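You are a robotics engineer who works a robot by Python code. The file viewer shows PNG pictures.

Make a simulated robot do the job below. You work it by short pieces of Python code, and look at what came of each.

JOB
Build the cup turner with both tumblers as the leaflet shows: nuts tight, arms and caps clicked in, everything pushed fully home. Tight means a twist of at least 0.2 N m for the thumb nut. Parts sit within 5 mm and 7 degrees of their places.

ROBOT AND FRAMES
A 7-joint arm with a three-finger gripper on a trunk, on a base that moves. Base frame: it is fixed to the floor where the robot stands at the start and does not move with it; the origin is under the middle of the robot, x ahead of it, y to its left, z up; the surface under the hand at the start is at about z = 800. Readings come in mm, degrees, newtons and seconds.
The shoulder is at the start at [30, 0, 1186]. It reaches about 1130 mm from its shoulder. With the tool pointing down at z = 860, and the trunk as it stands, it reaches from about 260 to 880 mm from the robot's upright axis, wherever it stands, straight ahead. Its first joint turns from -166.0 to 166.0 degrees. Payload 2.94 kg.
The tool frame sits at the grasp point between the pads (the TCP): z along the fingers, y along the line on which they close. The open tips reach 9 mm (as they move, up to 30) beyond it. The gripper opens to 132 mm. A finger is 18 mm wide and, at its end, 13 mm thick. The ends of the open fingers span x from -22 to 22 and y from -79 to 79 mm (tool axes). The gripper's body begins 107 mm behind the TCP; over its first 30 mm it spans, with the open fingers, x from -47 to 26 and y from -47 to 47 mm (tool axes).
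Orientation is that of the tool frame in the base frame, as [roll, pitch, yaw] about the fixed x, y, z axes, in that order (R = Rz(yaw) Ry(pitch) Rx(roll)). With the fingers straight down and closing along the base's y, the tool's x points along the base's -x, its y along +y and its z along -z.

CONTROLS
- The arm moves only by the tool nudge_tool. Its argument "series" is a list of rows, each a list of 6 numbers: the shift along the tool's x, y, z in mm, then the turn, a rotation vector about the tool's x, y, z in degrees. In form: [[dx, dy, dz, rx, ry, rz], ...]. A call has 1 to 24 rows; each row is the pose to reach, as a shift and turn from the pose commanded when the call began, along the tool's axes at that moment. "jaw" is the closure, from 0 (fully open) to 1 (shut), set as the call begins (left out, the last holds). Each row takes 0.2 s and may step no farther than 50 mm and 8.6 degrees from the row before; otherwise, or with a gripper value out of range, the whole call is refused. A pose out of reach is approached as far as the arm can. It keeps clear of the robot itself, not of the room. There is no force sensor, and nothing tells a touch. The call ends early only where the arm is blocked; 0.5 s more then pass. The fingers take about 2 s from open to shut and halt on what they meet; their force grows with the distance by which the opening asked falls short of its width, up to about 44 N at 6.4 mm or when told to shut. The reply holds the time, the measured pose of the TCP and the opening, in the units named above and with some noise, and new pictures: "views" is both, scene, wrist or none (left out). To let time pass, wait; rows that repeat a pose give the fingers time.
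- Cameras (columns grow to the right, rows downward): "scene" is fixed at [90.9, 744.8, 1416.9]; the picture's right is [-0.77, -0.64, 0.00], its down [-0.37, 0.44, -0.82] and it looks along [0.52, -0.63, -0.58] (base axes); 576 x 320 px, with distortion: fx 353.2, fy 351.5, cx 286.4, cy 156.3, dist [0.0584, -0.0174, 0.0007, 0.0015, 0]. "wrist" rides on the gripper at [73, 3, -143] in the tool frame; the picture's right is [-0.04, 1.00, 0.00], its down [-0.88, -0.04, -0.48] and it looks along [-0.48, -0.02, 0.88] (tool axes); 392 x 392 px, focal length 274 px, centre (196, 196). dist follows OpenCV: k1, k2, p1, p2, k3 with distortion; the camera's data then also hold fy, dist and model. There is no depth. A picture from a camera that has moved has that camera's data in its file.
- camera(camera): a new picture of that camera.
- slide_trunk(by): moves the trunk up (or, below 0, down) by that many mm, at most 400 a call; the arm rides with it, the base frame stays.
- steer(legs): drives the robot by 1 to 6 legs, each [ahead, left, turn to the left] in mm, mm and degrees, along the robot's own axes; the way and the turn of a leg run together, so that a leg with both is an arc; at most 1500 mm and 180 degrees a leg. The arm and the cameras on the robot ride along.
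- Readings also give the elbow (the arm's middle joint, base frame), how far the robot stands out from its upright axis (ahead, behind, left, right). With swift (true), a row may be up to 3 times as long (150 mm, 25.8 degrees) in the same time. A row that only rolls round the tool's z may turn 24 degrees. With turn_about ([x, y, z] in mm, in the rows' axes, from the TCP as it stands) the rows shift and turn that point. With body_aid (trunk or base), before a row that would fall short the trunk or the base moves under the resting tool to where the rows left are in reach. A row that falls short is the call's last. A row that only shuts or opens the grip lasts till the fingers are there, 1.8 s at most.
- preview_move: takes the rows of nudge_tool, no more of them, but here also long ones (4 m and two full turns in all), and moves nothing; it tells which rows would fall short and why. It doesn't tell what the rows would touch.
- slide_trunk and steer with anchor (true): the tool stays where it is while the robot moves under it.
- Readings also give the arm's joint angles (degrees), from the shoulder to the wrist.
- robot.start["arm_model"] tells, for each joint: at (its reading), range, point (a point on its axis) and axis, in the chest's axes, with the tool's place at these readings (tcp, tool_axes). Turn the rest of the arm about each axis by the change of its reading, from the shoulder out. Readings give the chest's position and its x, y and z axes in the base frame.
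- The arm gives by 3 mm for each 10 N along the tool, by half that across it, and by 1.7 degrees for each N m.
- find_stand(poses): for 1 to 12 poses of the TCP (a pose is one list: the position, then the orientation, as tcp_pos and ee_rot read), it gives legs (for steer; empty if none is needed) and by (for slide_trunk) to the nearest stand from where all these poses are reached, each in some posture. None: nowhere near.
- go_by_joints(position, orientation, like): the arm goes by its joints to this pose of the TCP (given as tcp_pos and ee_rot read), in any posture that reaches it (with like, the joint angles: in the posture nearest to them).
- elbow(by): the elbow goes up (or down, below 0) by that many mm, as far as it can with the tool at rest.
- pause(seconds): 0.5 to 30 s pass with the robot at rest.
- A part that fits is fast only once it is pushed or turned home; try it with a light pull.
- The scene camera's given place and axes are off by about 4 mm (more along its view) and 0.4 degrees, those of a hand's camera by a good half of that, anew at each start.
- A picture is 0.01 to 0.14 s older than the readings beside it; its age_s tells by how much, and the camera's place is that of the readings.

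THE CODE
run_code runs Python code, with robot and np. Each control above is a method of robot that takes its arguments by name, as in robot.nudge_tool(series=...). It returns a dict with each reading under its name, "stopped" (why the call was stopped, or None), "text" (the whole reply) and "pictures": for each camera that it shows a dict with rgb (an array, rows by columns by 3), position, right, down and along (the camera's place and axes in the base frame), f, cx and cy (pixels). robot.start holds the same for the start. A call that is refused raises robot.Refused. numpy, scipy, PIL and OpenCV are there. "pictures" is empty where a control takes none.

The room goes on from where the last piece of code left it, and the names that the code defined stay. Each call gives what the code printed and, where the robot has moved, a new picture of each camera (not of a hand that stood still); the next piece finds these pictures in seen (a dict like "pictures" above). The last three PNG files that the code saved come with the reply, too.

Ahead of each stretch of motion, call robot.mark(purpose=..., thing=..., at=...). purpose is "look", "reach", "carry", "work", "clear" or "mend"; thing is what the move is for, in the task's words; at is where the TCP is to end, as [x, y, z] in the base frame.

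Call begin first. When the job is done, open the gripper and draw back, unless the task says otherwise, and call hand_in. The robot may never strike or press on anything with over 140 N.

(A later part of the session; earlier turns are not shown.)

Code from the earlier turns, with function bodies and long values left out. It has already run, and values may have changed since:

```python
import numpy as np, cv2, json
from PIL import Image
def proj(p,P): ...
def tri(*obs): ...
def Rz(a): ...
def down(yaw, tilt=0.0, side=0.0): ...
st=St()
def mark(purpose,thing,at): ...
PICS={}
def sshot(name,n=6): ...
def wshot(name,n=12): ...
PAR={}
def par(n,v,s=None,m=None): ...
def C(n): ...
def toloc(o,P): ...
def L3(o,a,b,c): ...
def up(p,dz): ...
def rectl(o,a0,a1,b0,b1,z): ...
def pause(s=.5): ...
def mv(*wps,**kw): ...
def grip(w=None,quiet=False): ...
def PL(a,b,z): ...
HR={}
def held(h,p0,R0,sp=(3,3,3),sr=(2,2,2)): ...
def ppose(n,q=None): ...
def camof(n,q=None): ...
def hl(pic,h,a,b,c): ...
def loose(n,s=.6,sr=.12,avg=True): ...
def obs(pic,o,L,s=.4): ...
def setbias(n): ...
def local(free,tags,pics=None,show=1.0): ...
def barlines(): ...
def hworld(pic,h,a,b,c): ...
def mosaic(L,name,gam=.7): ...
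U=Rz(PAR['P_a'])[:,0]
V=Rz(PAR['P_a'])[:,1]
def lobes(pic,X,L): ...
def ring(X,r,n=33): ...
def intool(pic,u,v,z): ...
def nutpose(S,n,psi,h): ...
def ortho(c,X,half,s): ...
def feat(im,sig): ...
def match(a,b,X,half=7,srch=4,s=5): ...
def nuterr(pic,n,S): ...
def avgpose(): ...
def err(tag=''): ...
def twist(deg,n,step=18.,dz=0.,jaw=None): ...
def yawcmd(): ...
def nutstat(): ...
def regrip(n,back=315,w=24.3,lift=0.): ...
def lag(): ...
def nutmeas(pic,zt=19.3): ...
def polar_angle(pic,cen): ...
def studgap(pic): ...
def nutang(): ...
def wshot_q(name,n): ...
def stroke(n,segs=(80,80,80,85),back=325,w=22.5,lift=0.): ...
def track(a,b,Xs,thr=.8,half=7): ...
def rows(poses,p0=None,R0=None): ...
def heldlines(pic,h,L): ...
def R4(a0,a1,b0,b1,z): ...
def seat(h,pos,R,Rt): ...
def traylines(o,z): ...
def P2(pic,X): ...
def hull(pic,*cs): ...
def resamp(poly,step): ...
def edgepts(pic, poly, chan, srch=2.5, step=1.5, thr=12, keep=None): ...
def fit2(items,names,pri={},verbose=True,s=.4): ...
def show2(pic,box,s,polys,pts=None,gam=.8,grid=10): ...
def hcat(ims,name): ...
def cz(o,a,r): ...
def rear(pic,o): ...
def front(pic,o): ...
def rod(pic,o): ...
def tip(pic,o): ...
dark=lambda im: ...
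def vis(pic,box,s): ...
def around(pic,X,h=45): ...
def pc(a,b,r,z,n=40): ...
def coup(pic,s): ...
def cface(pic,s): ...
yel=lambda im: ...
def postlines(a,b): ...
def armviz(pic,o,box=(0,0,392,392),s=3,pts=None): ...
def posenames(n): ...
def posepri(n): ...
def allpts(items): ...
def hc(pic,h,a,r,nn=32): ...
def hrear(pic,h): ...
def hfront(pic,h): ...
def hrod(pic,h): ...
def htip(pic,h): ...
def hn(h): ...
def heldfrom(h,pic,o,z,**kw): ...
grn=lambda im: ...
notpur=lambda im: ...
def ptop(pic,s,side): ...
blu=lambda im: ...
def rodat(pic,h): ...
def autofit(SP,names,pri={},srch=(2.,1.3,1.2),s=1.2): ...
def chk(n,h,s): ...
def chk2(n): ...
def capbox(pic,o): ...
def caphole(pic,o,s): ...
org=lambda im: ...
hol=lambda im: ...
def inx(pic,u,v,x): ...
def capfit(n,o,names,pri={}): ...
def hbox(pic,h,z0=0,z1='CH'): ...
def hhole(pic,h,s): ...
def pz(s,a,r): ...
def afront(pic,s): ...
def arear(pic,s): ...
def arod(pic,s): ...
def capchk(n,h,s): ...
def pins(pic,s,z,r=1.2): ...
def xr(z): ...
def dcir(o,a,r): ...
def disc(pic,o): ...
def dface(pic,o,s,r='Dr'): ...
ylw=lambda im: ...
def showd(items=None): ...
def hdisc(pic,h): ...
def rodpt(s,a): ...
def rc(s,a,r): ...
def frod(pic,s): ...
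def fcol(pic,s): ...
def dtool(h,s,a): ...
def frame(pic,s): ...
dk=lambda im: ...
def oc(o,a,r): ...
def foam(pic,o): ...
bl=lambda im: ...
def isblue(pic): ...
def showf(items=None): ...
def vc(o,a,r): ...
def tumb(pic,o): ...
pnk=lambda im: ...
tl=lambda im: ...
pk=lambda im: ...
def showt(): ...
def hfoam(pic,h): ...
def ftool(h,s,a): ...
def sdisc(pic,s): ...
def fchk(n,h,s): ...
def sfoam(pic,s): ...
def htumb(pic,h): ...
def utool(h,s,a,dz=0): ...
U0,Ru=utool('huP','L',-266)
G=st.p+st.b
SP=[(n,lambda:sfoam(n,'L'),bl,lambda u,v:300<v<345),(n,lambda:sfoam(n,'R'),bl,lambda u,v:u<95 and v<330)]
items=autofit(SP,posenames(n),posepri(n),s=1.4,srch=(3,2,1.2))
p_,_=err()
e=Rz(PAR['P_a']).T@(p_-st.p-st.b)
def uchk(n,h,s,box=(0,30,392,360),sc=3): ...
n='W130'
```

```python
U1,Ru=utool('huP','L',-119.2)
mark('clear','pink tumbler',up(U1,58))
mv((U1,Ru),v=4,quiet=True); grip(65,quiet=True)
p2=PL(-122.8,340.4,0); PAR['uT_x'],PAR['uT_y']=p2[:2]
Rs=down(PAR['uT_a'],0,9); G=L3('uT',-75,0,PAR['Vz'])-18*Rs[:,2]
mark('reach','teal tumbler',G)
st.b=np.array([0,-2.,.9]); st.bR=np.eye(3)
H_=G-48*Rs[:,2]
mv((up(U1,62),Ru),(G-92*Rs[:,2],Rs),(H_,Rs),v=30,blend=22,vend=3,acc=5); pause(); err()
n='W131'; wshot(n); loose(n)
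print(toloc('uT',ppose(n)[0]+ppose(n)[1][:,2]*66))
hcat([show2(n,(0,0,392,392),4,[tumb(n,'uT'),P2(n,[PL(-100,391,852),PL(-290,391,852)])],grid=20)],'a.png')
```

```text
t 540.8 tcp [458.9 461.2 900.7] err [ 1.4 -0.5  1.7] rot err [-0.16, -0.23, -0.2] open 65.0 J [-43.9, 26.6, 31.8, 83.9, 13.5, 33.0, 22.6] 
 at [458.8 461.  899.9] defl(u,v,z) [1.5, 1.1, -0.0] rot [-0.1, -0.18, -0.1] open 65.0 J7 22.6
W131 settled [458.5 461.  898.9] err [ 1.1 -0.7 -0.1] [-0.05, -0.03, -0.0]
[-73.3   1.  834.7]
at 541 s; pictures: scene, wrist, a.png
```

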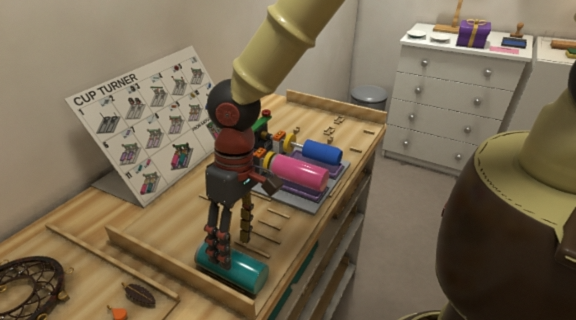

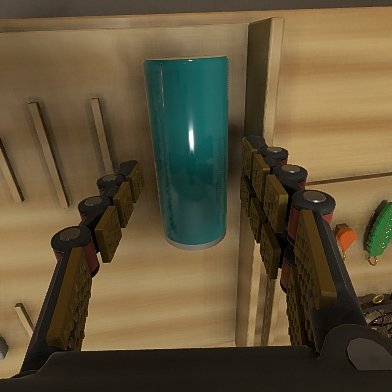

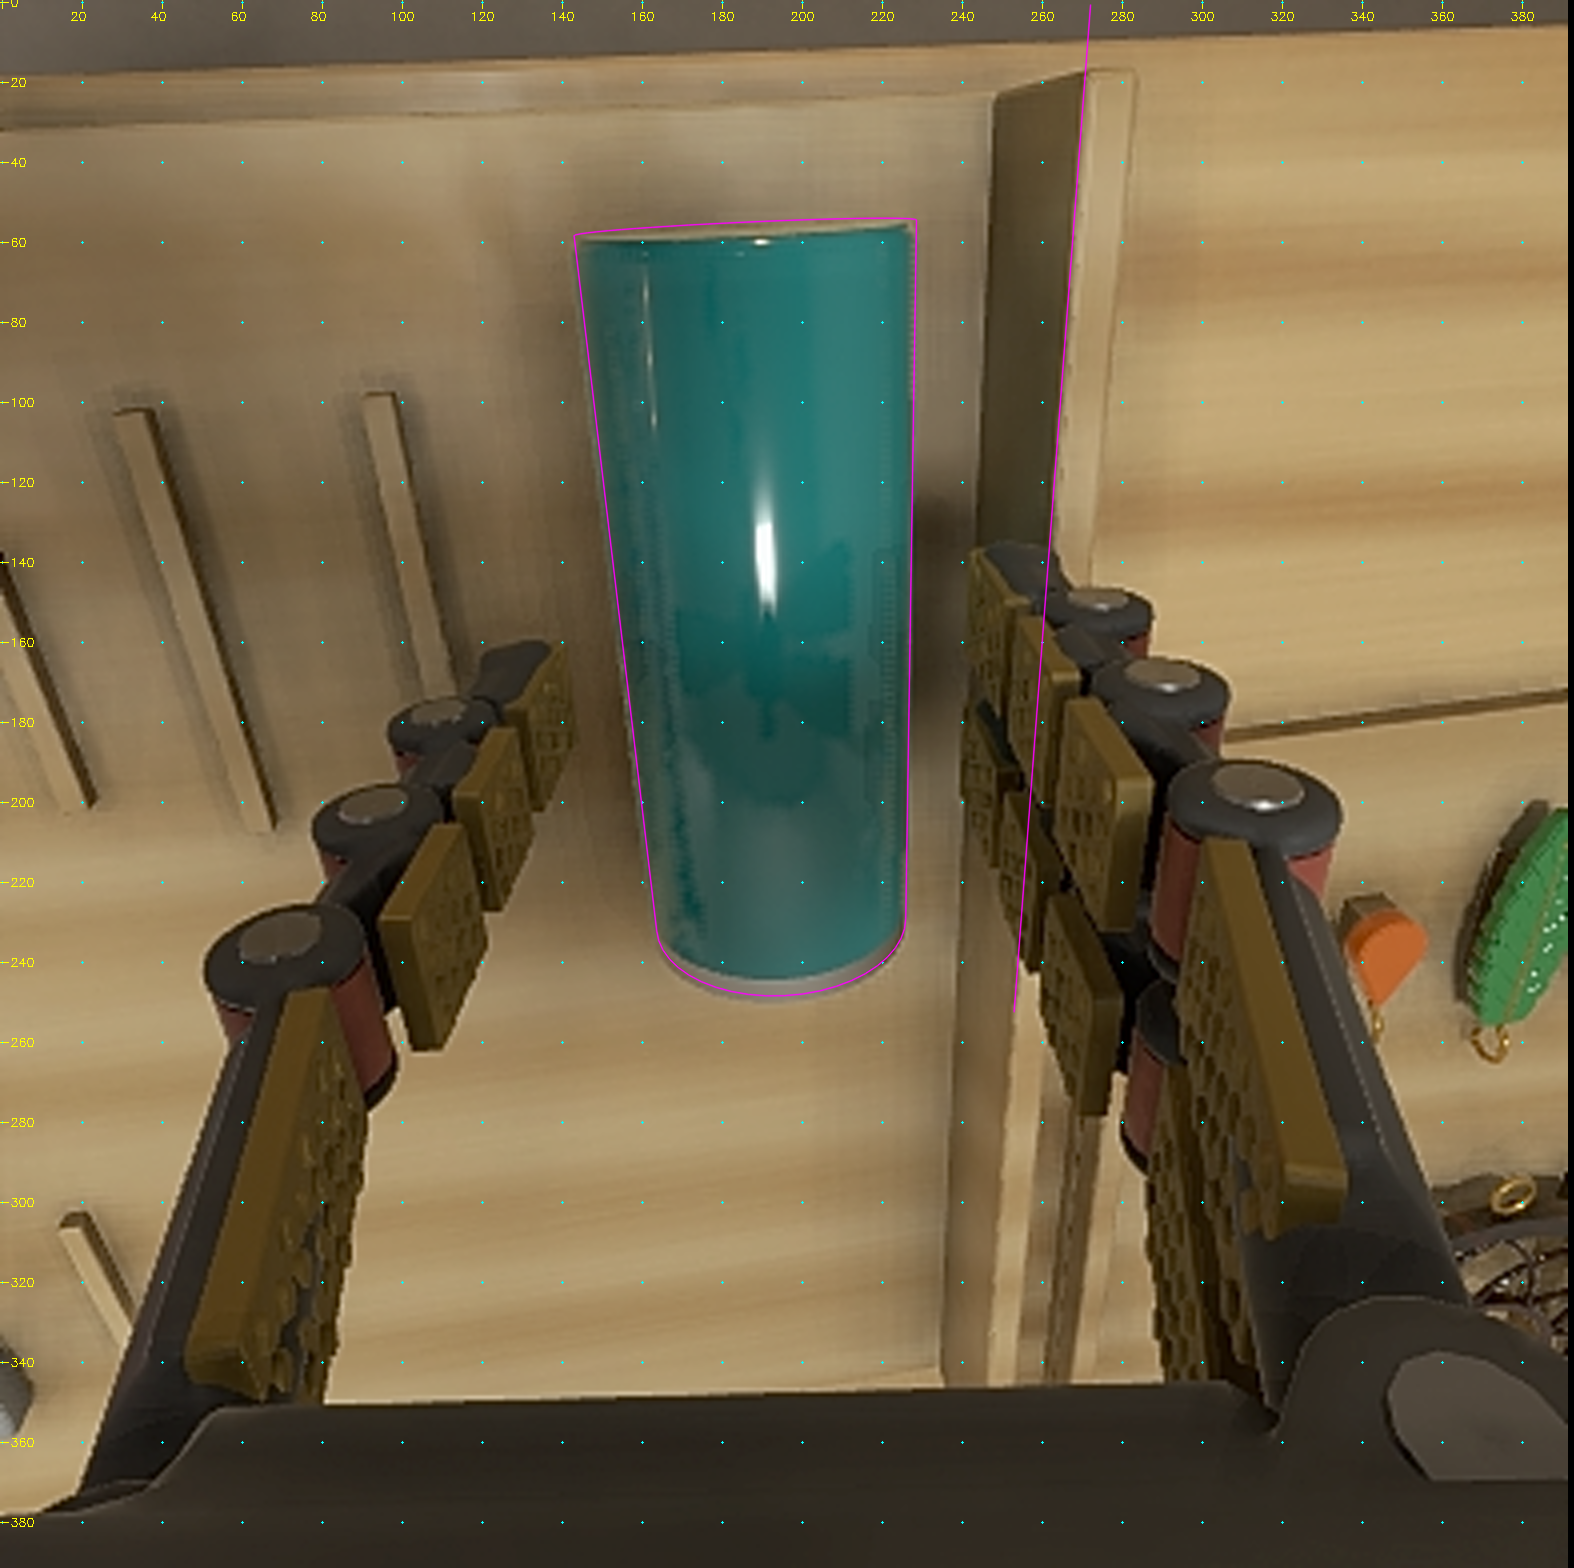

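```python
setbias('W131'); st.b=st.b+.5*V
mv((G,Rs),v=7,vend=2,acc=2); pause(); p_,_=err()
assert np.linalg.norm(p_-G)<3.2
n='W132'; wshot(n); loose(n)
grip(); pause(); err()
n='W133'; wshot(n); loose(n)
tp,tR=ppose('W132'); x=tR.T@(L3('uT',0,0,PAR['Vz'])-tp); print(x)
held('huT',np.array([x[0],-.2,x[2]]),HR['huP'].copy(),sp=(.8,1.5,.6),sr=(.1,.4,.8))
hcat([show2('W132',(120,30,290,310),4,[tumb('W132','uT')]),show2(n,(120,30,290,310),4,[htumb(n,'huT')])],'a.png')
```

```text
bias [ 1.3 -0.6  0.9] [-0.1, -0.18, -0.1]
 t 543.8 tcp [455.2 465.9 854. ] err [ 0.3 -1.3  2.4] rot err [-0.24, -0.51, -0.3] open 65.0 J [-44.5, 30.5, 33.4, 82.0, 15.0, 29.3, 21.5] 
 at [455.4 466.1 853.3] defl(u,v,z) [-0.9, -0.8, 0.8] rot [-0.13, -0.22, -0.11] open 65.0 J7 21.5
W132 settled [455.6 466.2 852.7] err [ 0.6 -0.9  1.1] [-0.2, -0.39, -0.13]
 t 545.6 tcp [455.1 465.9 854. ] err [ 0.2 -1.3  2.4] rot err [-0.23, -0.0, -0.1] open 55.9 J [-44.4, 30.7, 33.4, 81.8, 15.4, 29.7, 21.0] 
 at [455.2 465.9 853.4] defl(u,v,z) [-1.1, -1.0, 1.0] rot [-0.04, 0.2, -0.09] open 55.9 J7 21.1
W133 settled [455.3 466.  852.9] err [ 0.4 -1.2  1.3] [-0.13, 0.01, -0.17]
[-75.8   0.9  19.2]
at 546 s; pictures: scene, wrist, a.png
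```

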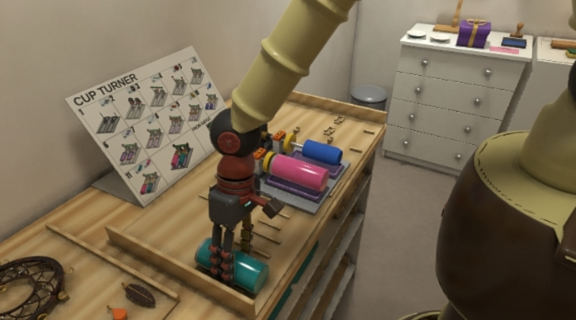

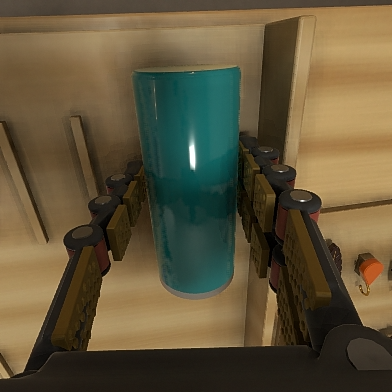

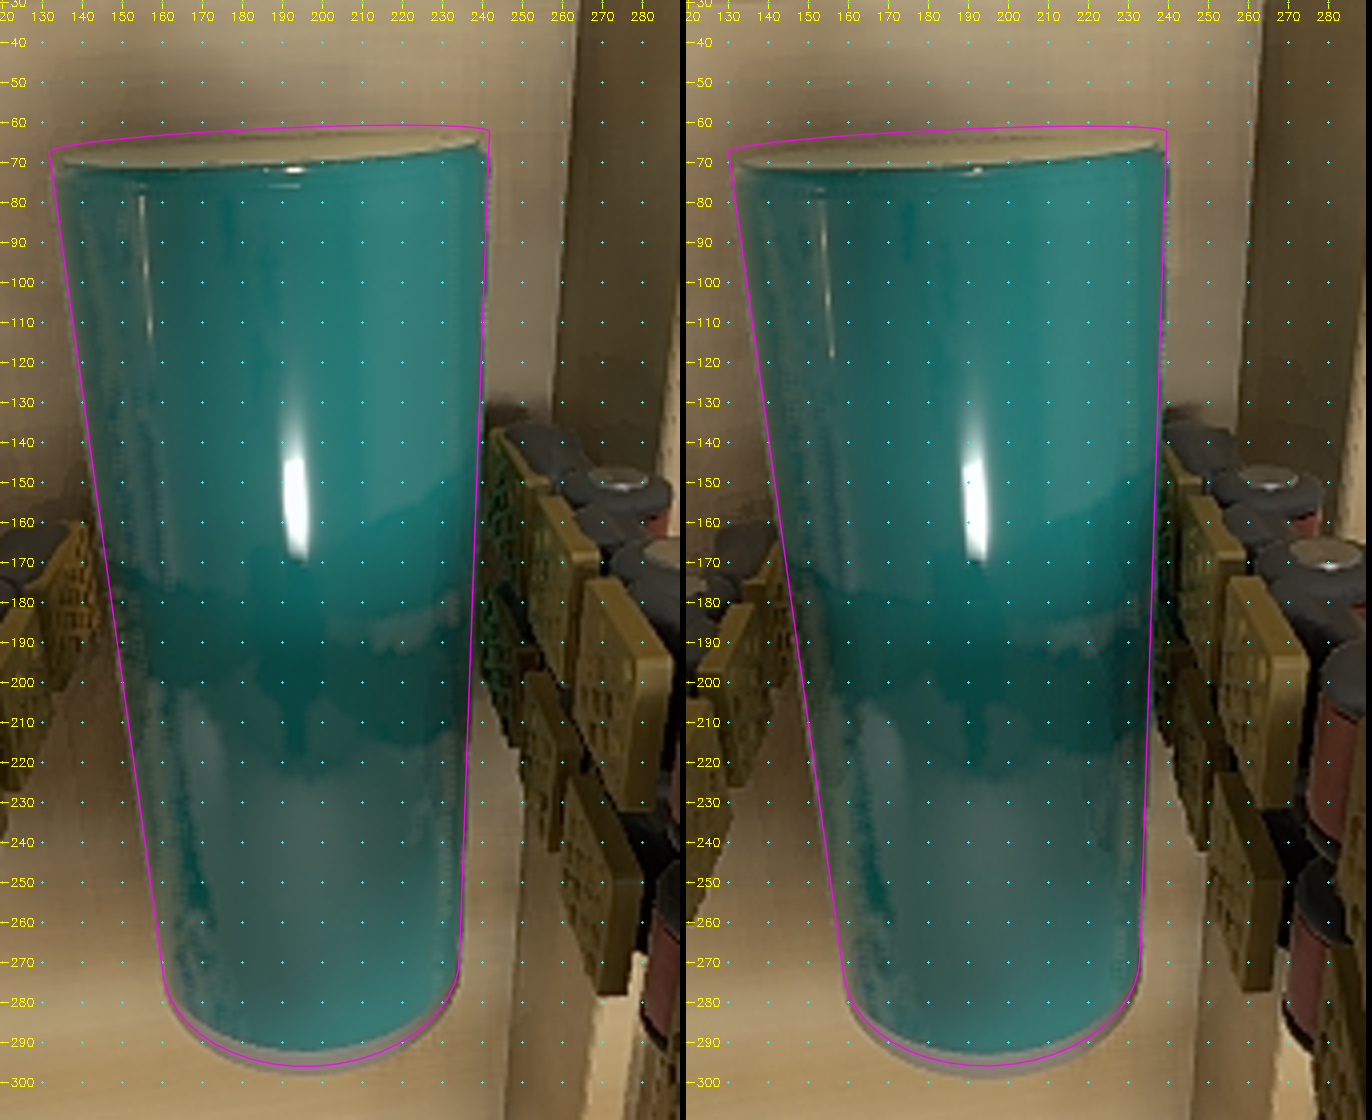

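```python
PAR['huT_tx']=-77.7; PAR['huT_tz']=18.7
U0,Ru=utool('huT','R',-266)
mark('carry','teal tumbler',utool('huT','R',-120)[0])
mv((G-50*Rs[:,2],Rs),(seat('huT',PL(-279,165,879),None,Ru),Ru),(seat('huT',PL(-279,-52.3,871.4),None,Ru),Ru),(U0,Ru),v=30,blend=22,vend=3,acc=5); pause(); err()
n='W134'; wshot(n); loose(n)
def stumb(pic,s): b=PAR['Yb'+s]; return hull(pic,pc(-120,b,28.3,870.7),pc(-260,b,28.3,870.3))
SP=[(n,lambda:sfoam(n,'R'),bl,lambda u,v:303<v<345)]
items=autofit(SP,posenames(n),posepri(n),s=1.,srch=(3,2,1.2))
print('rim',toloc('P',hworld(n,'huT',0,0,0)),'bottom',toloc('P',hworld(n,'huT',-140,0,0)))
hcat([show2(n,(0,30,392,360),4,[htumb(n,'huT'),sfoam(n,'R'),stumb(n,'L')],allpts(items),grid=20)],'a.png')
```

```text
t 550.7 tcp [380.9  55.1 891. ] err [-0.7 -2.5  1.6] rot err [-0.04, 0.12, -0.01] open 55.9 J [-8.9, 1.3, 43.1, 118.3, 0.0, 17.5, -1.5] 
 at [381.2  55.9 890.9] defl(u,v,z) [-1.8, -1.3, 0.6] rot [0.05, 0.23, 0.14] open 55.9 J7 -1.6
W134 settled [381.7  56.8 890.7] err [ 0.1 -0.8  1.3] [-0.06, -0.02, 0.08]
W134.x=-0.56±0.60; W134.y=-0.47±0.31; W134.z=0.86±0.68; W134.rx=0.02±0.12; W134.ry=0.03±0.13; W134.rz=-0.02±0.11 | med px 0.1 n 62
rim [-267.9  -52.9  872.4] bottom [-407.9  -53.2  872.9]
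at 551 s; pictures: scene, wrist, a.png
```

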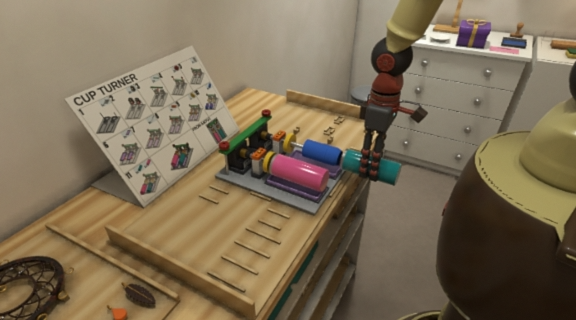

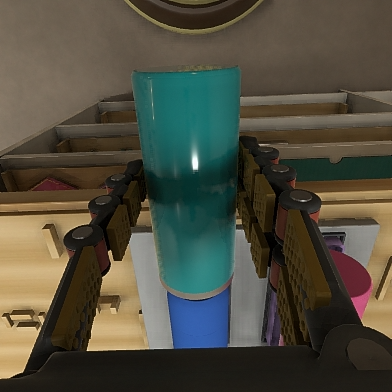

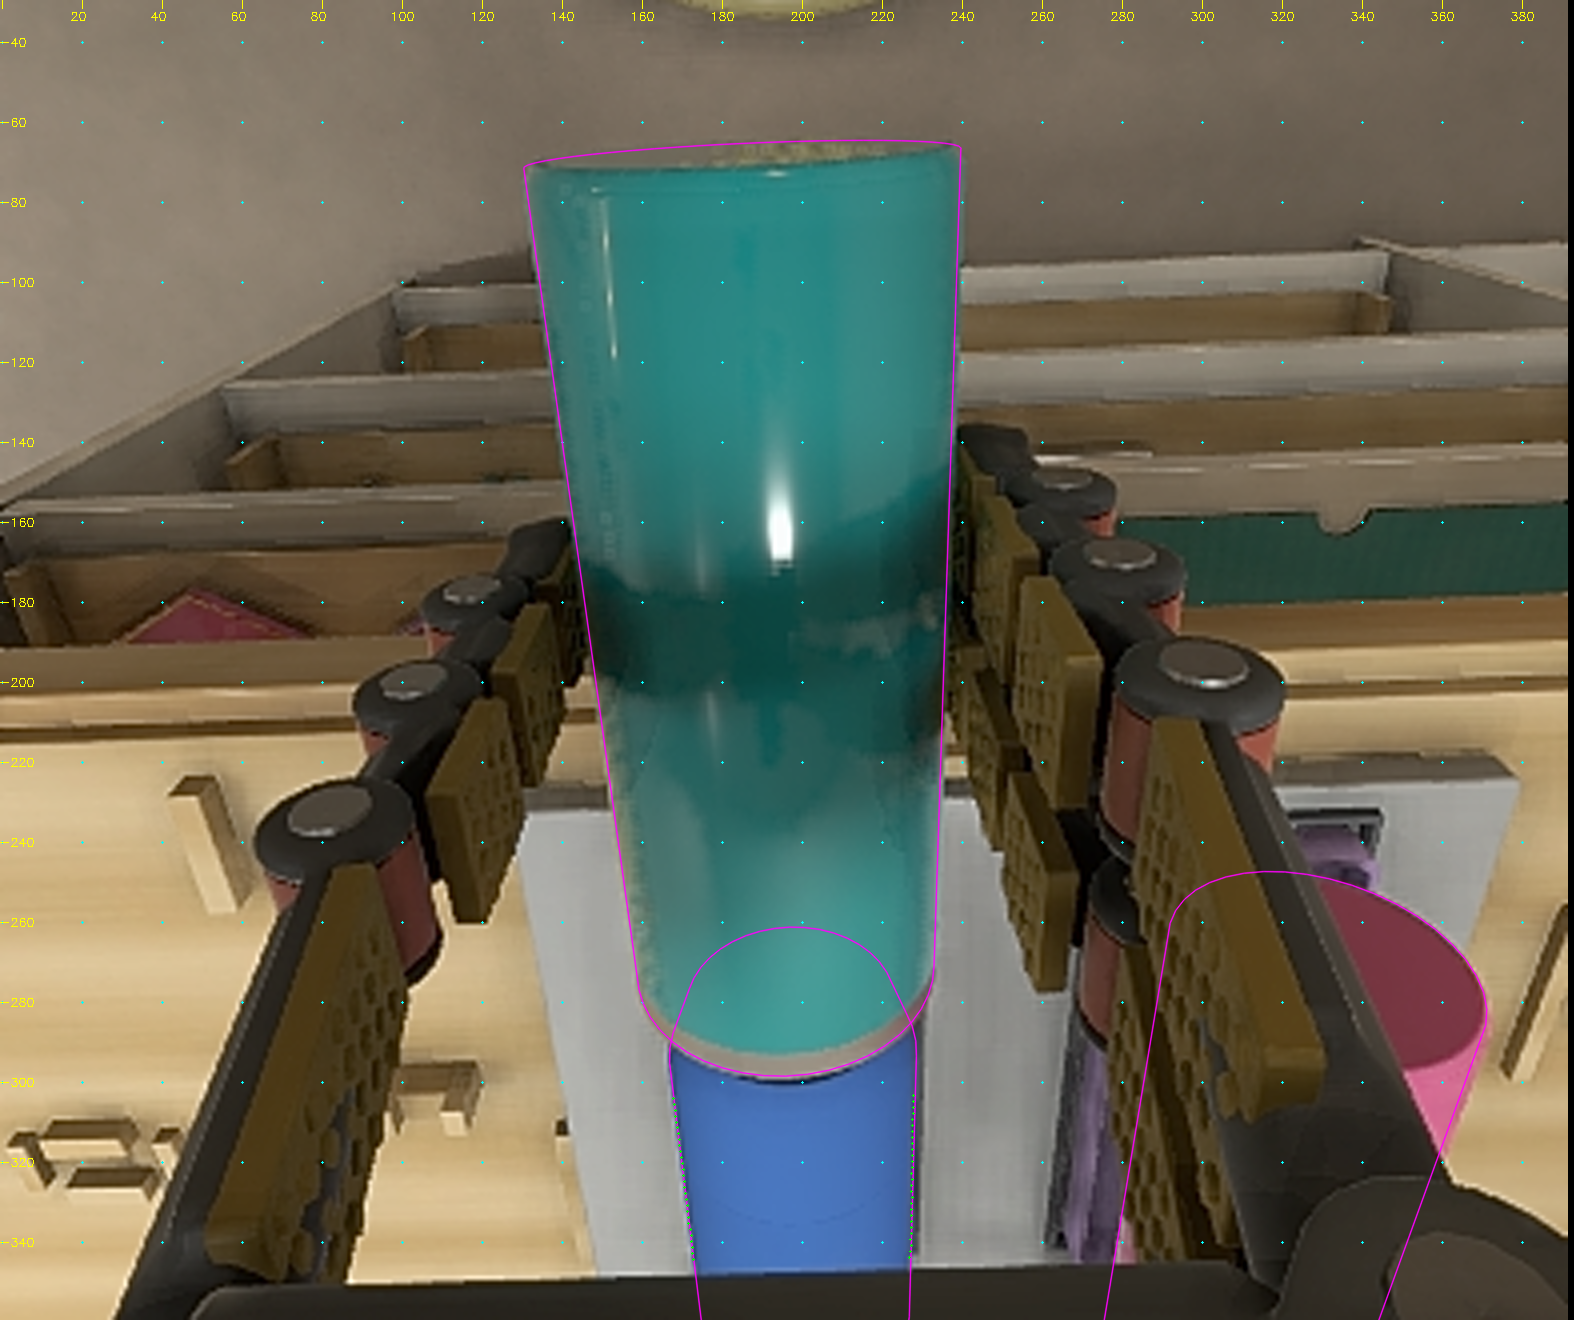

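```python
setbias('W134'); st.b=st.b+np.array([0,0,-.3])-.3*V
mark('work','teal tumbler over its foam',utool('huT','R',-120)[0])
mv(utool('huT','R',-228),v=4,vend=3); p_,_=err()
e=Rz(PAR['P_a']).T@(p_-st.p-st.b); assert e[0]>-4.5
st.b=st.b+V*e[1]*.6+np.array([0,0,e[2]*.5])+U*e[0]*.6
mv(utool('huT','R',-115.5),v=8,vend=1.5,acc=.7); pause(); err()
n='W135'; wshot(n); loose(n)
items=autofit([(n,lambda:sdisc(n,'R'),ylw,lambda u,v:v>301)],posenames(n),posepri(n),srch=(3,2,1.2),s=.8)
print('rim',toloc('P',hworld(n,'huT',0,0,0)),'bottom',toloc('P',hworld(n,'huT',-140,0,0)))
hcat([show2(n,(0,30,392,360),4,[htumb(n,'huT'),sdisc(n,'R'),stumb(n,'L')],allpts(items),grid=20)],'a.png')
```

```text
bias [-0.4 -1.2  2.1] [-0.04, 0.0, 0.06]
 t 553.4 tcp [420.1  64.3 891.2] err [-0.4 -1.6  2.8] rot err [-0.09, -0.22, -0.25] open 55.9 J [-9.4, 4.8, 41.8, 113.3, -0.5, 19.8, 0.0] 
 at [420.3  64.  890.4] defl(u,v,z) [0.1, -0.4, 0.1] rot [-0.05, -0.23, -0.34] open 55.9 J7 0.0
 t 557.3 tcp [526.7  83.7 889.8] err [-4.4 -2.6  1.5] rot err [-0.14, 0.07, -0.35] open 55.9 J [-9.6, 16.4, 37.0, 98.1, -0.3, 28.6, 0.0] 
 at [526.7  84.  889.1] defl(u,v,z) [-4.2, 0.2, -1.2] rot [-0.13, 0.15, -0.4] open 55.9 J7 0.0
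W135 settled [526.7  84.3 888.4] err [-4.4 -2.   0.1] [-0.2, 0.24, -0.33]
W135.x=-0.14±0.50; W135.y=-0.08±0.25; W135.z=0.65±0.39; W135.rx=0.03±0.12; W135.ry=-0.09±0.12; W135.rz=0.00±0.12 | med px 0.28 n 56
rim [-119.8  -52.4  870. ] bottom [-259.8  -51.5  870.4]
at 558 s; pictures: scene, wrist, a.png
```

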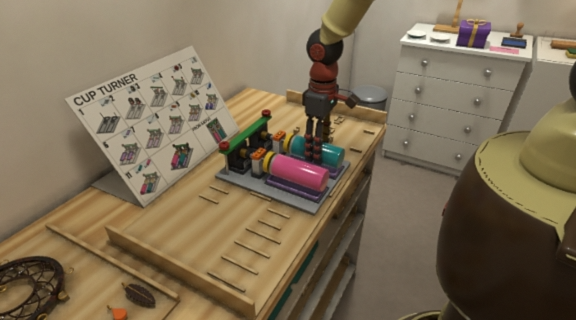

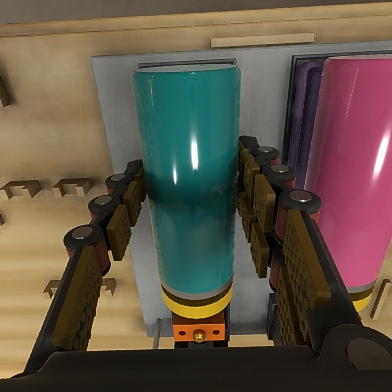

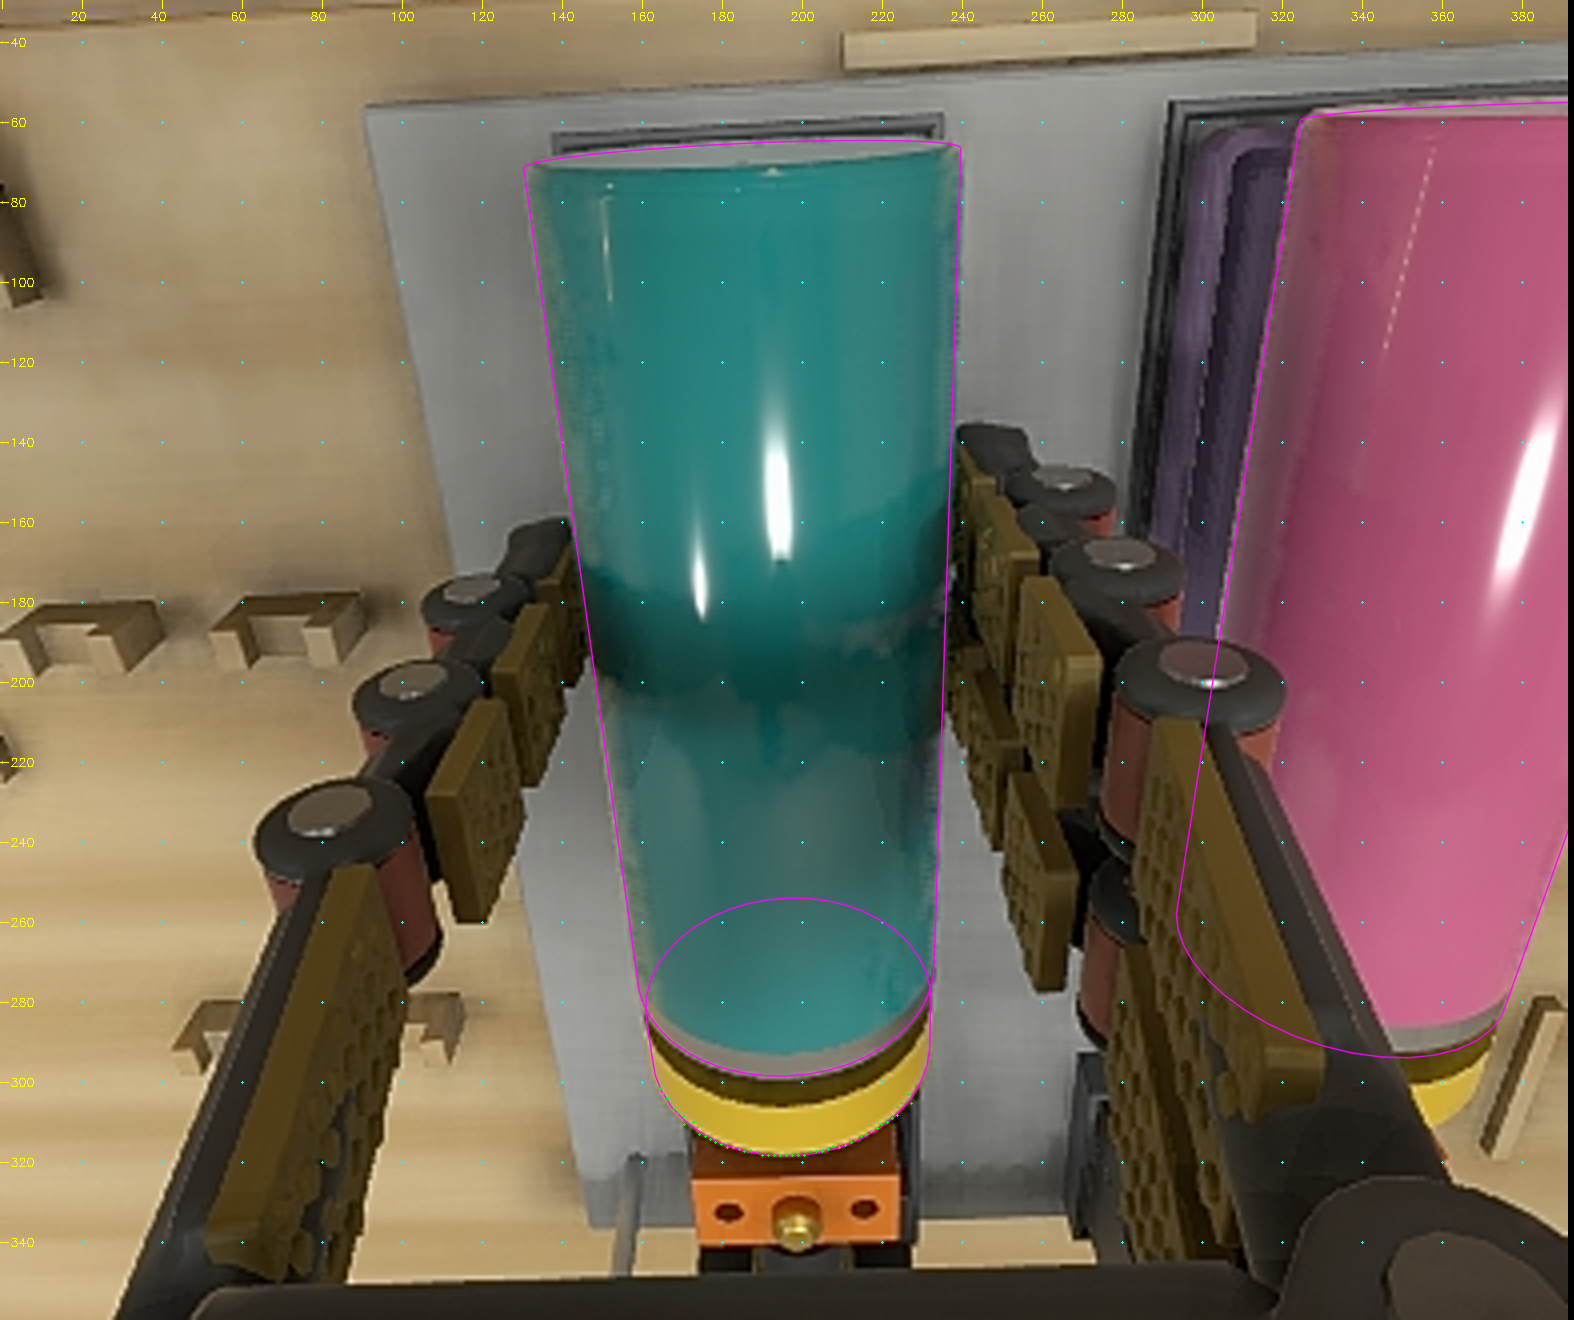

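```python
U1,Ru=utool('huT','R',-119.)
E=PL(-75,0,1015)
mark('clear','teal tumbler',E)
mv((U1,Ru),v=4,quiet=True); grip(70,quiet=True)
mv((up(U1,62),Ru),v=16,vend=12,quiet=True)
mv((E,Ru),v=28,jaw=0.); pause(); err()
n='W136'; wshot(n,20); loose(n); sshot('S136',10)
def scap(pic,s): a,b=-72.2,PAR['Yb'+s]; return hull(pic,rectl('P',a-10,a+10,b-20,b+20,877.3),rectl('P',a-10,a+10,b-20,b+20,888.6))
hcat([show2(n,(40,20,352,300),5,[],grid=20)],'a.png')
hcat([show2('S136',(200,95,370,225),8,[],grid=20)],'b.png')
```

```text
t 562.6 tcp [ 638.4  157.  1013.2] err [ 0.4 -1.7  0.1] rot err [-0.2, -0.14, 0.05] open 132.2 J [-14.5, 22.0, 25.2, 82.4, -0.3, 50.3, 4.5] 
 at [ 637.8  158.1 1014.3] defl(u,v,z) [0.3, 1.1, -0.7] rot [-0.13, -0.14, 0.01] open 132.2 J7 4.5
W136 settled [ 638.2  158.5 1014.3] err [ 0.2 -0.2  1.2] [-0.12, -0.12, 0.08]
at 563 s; pictures: scene, wrist, a.png, b.png
```

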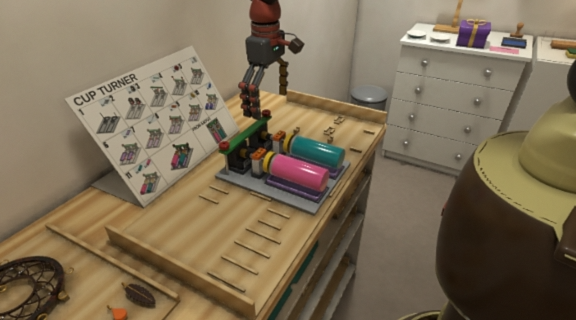

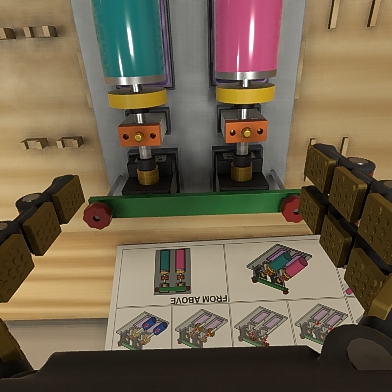

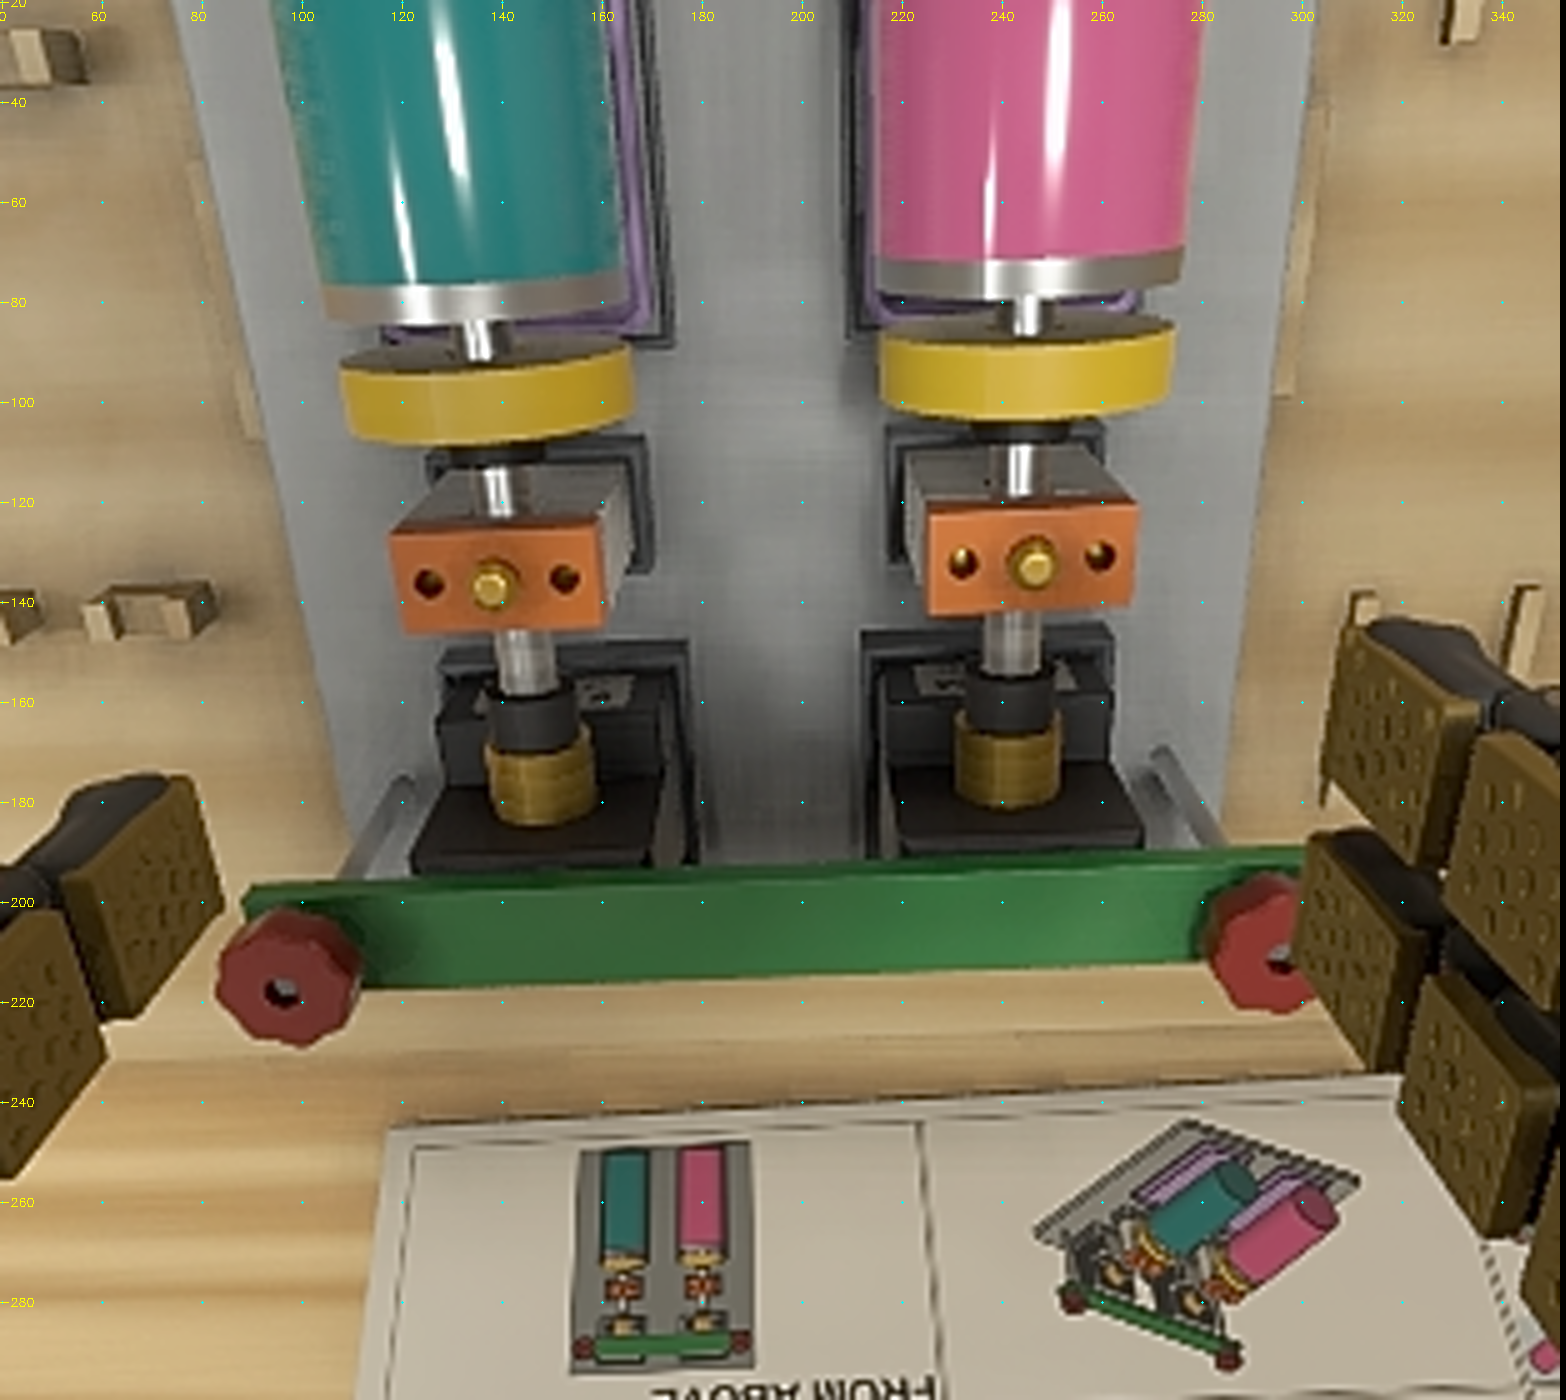

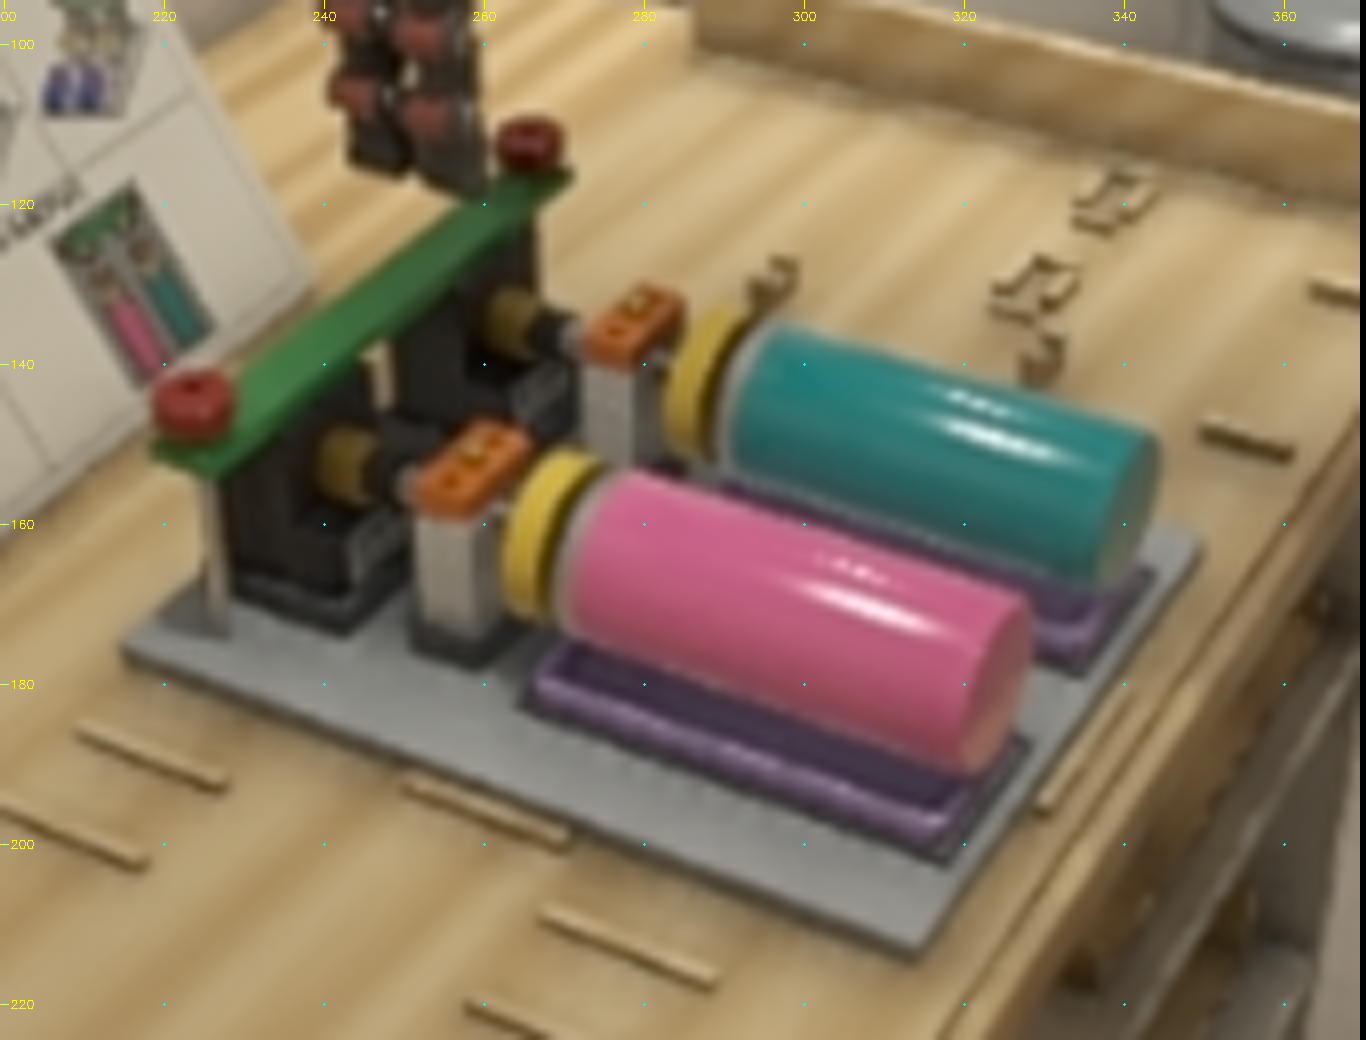

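```python
n='W136'
items=autofit([(n,(lambda s=s:coup(n,s)),yel,lambda u,v:v>171) for s in 'LR']+[(n,(lambda s=s:frame(n,s)),dk,lambda u,v:165<u<212) for s in 'LR'],posenames(n),posepri(n),s=1.)
for s in 'LR':
    par('Za'+s,-100.6); par('Zz'+s,871.); par('Zc'+s,888.6); par('Zq'+s,-72.2)
def zd(s): b=PAR['Kb'+s]; return hull(n,pc(PAR['Za'+s],b,27.5,PAR['Zz'+s]),pc(PAR['Za'+s]-12,b,27.5,PAR['Zz'+s]))
def zc(s): a,b=PAR['Zq'+s],PAR['Kb'+s]; return hull(n,rectl('P',a-10,a+10,b-20,b+20,PAR['Zc'+s]-11.3),rectl('P',a-10,a+10,b-20,b+20,PAR['Zc'+s]))
autofit([(n,(lambda s=s:zd(s)),ylw,None) for s in 'LR']+[(n,(lambda s=s:zc(s)),lambda im:im[...,0]-im[...,2],None) for s in 'LR'],[k+s for s in 'LR' for k in ('Za','Zz','Zc','Zq')],s=.8)
hcat([show2(n,(70,40,320,240),6,[f(n,s) for s in 'LR' for f in (stumb,sdisc,scap,coup,arear)]+[P2(n,rectl('P',-12,12,-111.4,111.4,905.9))]+[P2(n,ring(PL(0,b,921.5),15)) for b in (-99.8,99.8)],grid=20)],'a.png')
```

```text
W136.x=-0.59±0.38; W136.y=-0.77±0.33; W136.z=-0.49±0.56; W136.rx=-0.06±0.11; W136.ry=0.01±0.11; W136.rz=-0.08±0.08 | med px 0.21 n 178
ZaL=-101.33±0.17; ZzL=872.77±0.85; ZcL=891.66±0.83; ZqL=-73.28±0.31; ZaR=-101.03±0.16; ZzR=870.98±0.72; ZcR=889.78±0.69; ZqR=-72.82±0.27 | med px 0.22 n 254
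at 563 s; pictures: a.png
```

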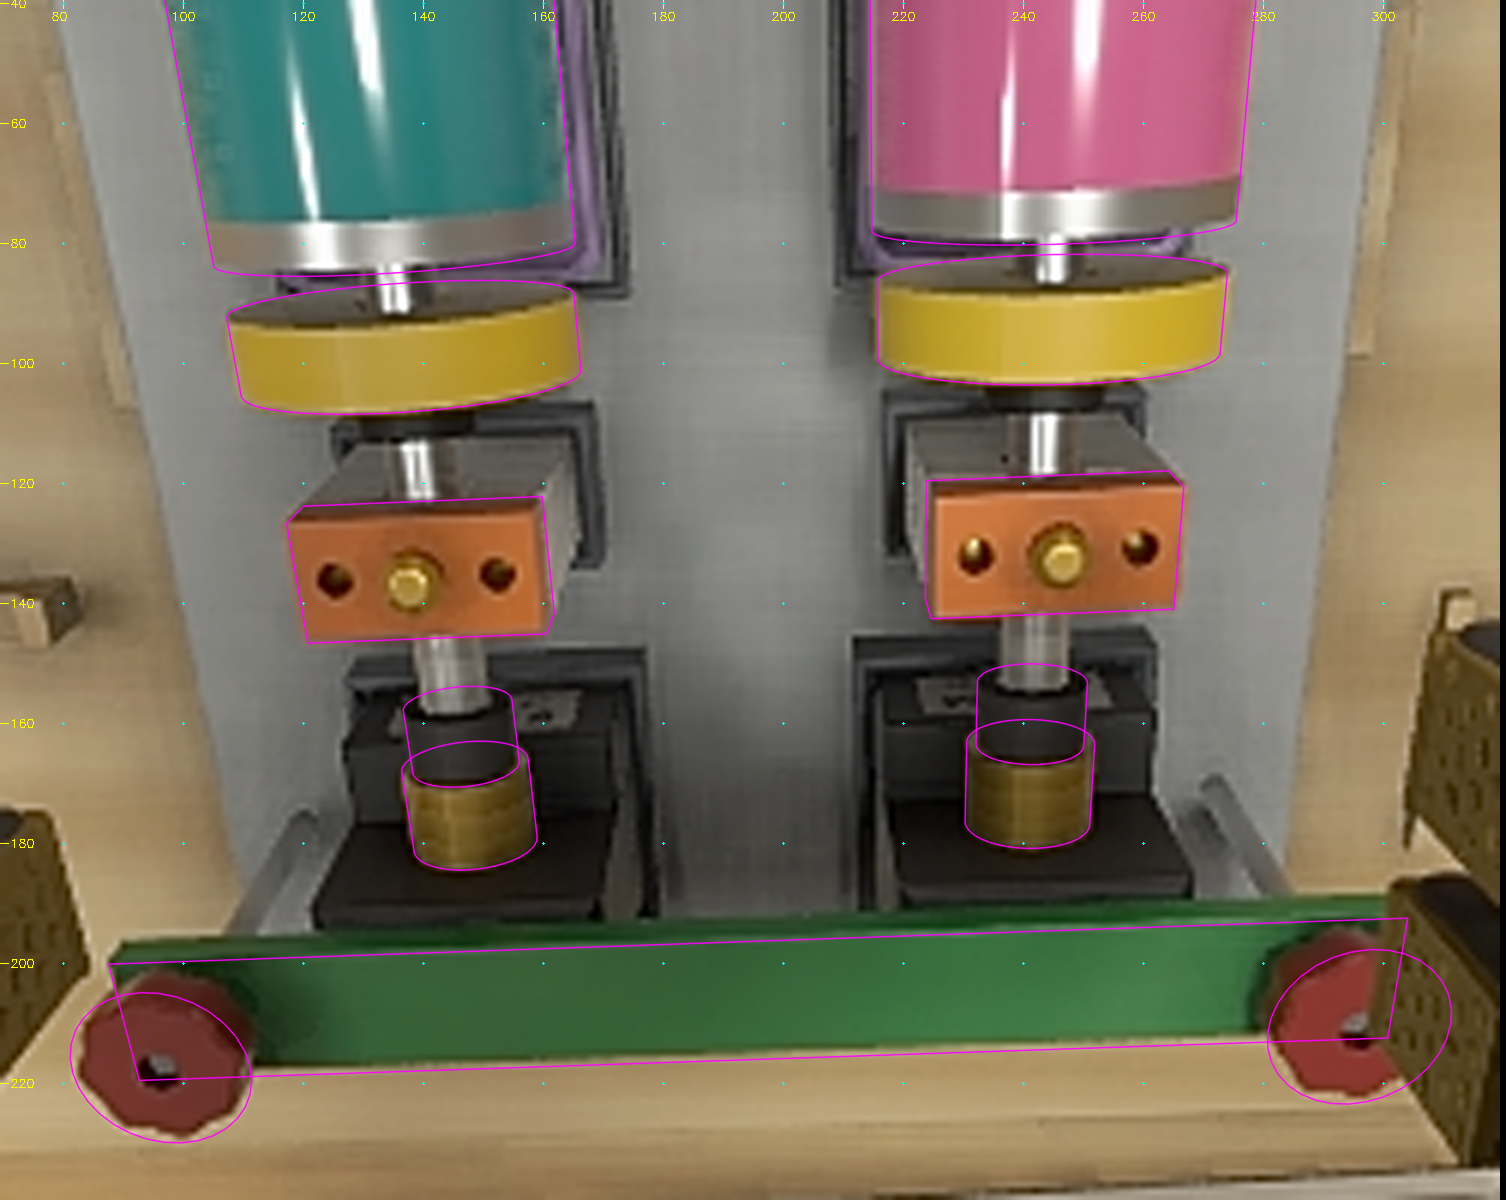

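```python
a=show2('W136',(110,103,178,152),11,[],gam=.6,grid=5); b=show2('W136',(208,99,276,148),11,[],gam=.6,grid=5)
c=show2('W130',(165,305,233,354),11,[scap('W130','L')],gam=.6,grid=5); d=show2('W135',(165,305,233,354),11,[scap('W135','R')],gam=.6,grid=5)
Image.fromarray(np.vstack([np.hstack([a,b]),np.hstack([d,c])])).save('a.png')
def top(n,s,pts): 
    X,e=tri(*[(C(m),u,v) for m,u,v in pts]); print(s,toloc('P',X),e)
# nipple-top centres by brightness, triangulated from the last view and the low views
def blob(n,X,r=5):
    u,v=proj(C(n),X)[0]; im=PICS[n]['rgb'].astype(float); g=im[...,1]+im[...,0]*0; U_,V_=np.meshgrid(np.arange(392),np.arange(392))
    for i in range(4):
        m=((U_-u)**2+(V_-v)**2<r*r); w=np.clip(g-np.percentile(g[m],40),0,None)*m; u,v=(w*U_).sum()/w.sum(),(w*V_).sum()/w.sum()
    return u,v
def hole(n,X,r=3.5):
    u,v=proj(C(n),X)[0]; g=PICS[n]['rgb'].astype(float)[...,0]; U_,V_=np.meshgrid(np.arange(392),np.arange(392))
    for i in range(4):
        m=((U_-u)**2+(V_-v)**2<(r+1.5)**2); w=np.clip(np.percentile(g[m],80)-g-15,0,40)*m; u,v=(w*U_).sum()/w.sum(),(w*V_).sum()/w.sum()
    return u,v
for s,m in (('L','W130'),('R','W135')):
    for d_ in (-13.3,13.3):
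        X=PL(-72.2,PAR['Kb'+s]+d_,888.6); top(n,s,[(k,*hole(k,X)) for k in ('W136',m)])
```

```text
L [-72.3  38.8 890.2] [array([-0.3, -0.1]), array([0.4, 0.1])]
L [-72.4  65.  890.1] [array([0., 0.]), array([-0., -0.])]
R [-72.8 -65.6 890.3] [array([-0.1,  0. ]), array([ 0.1, -0. ])]
R [-72.8 -39.2 890.4] [array([ 0.1, -0. ]), array([-0.1,  0.1])]
at 563 s; pictures: a.png
```

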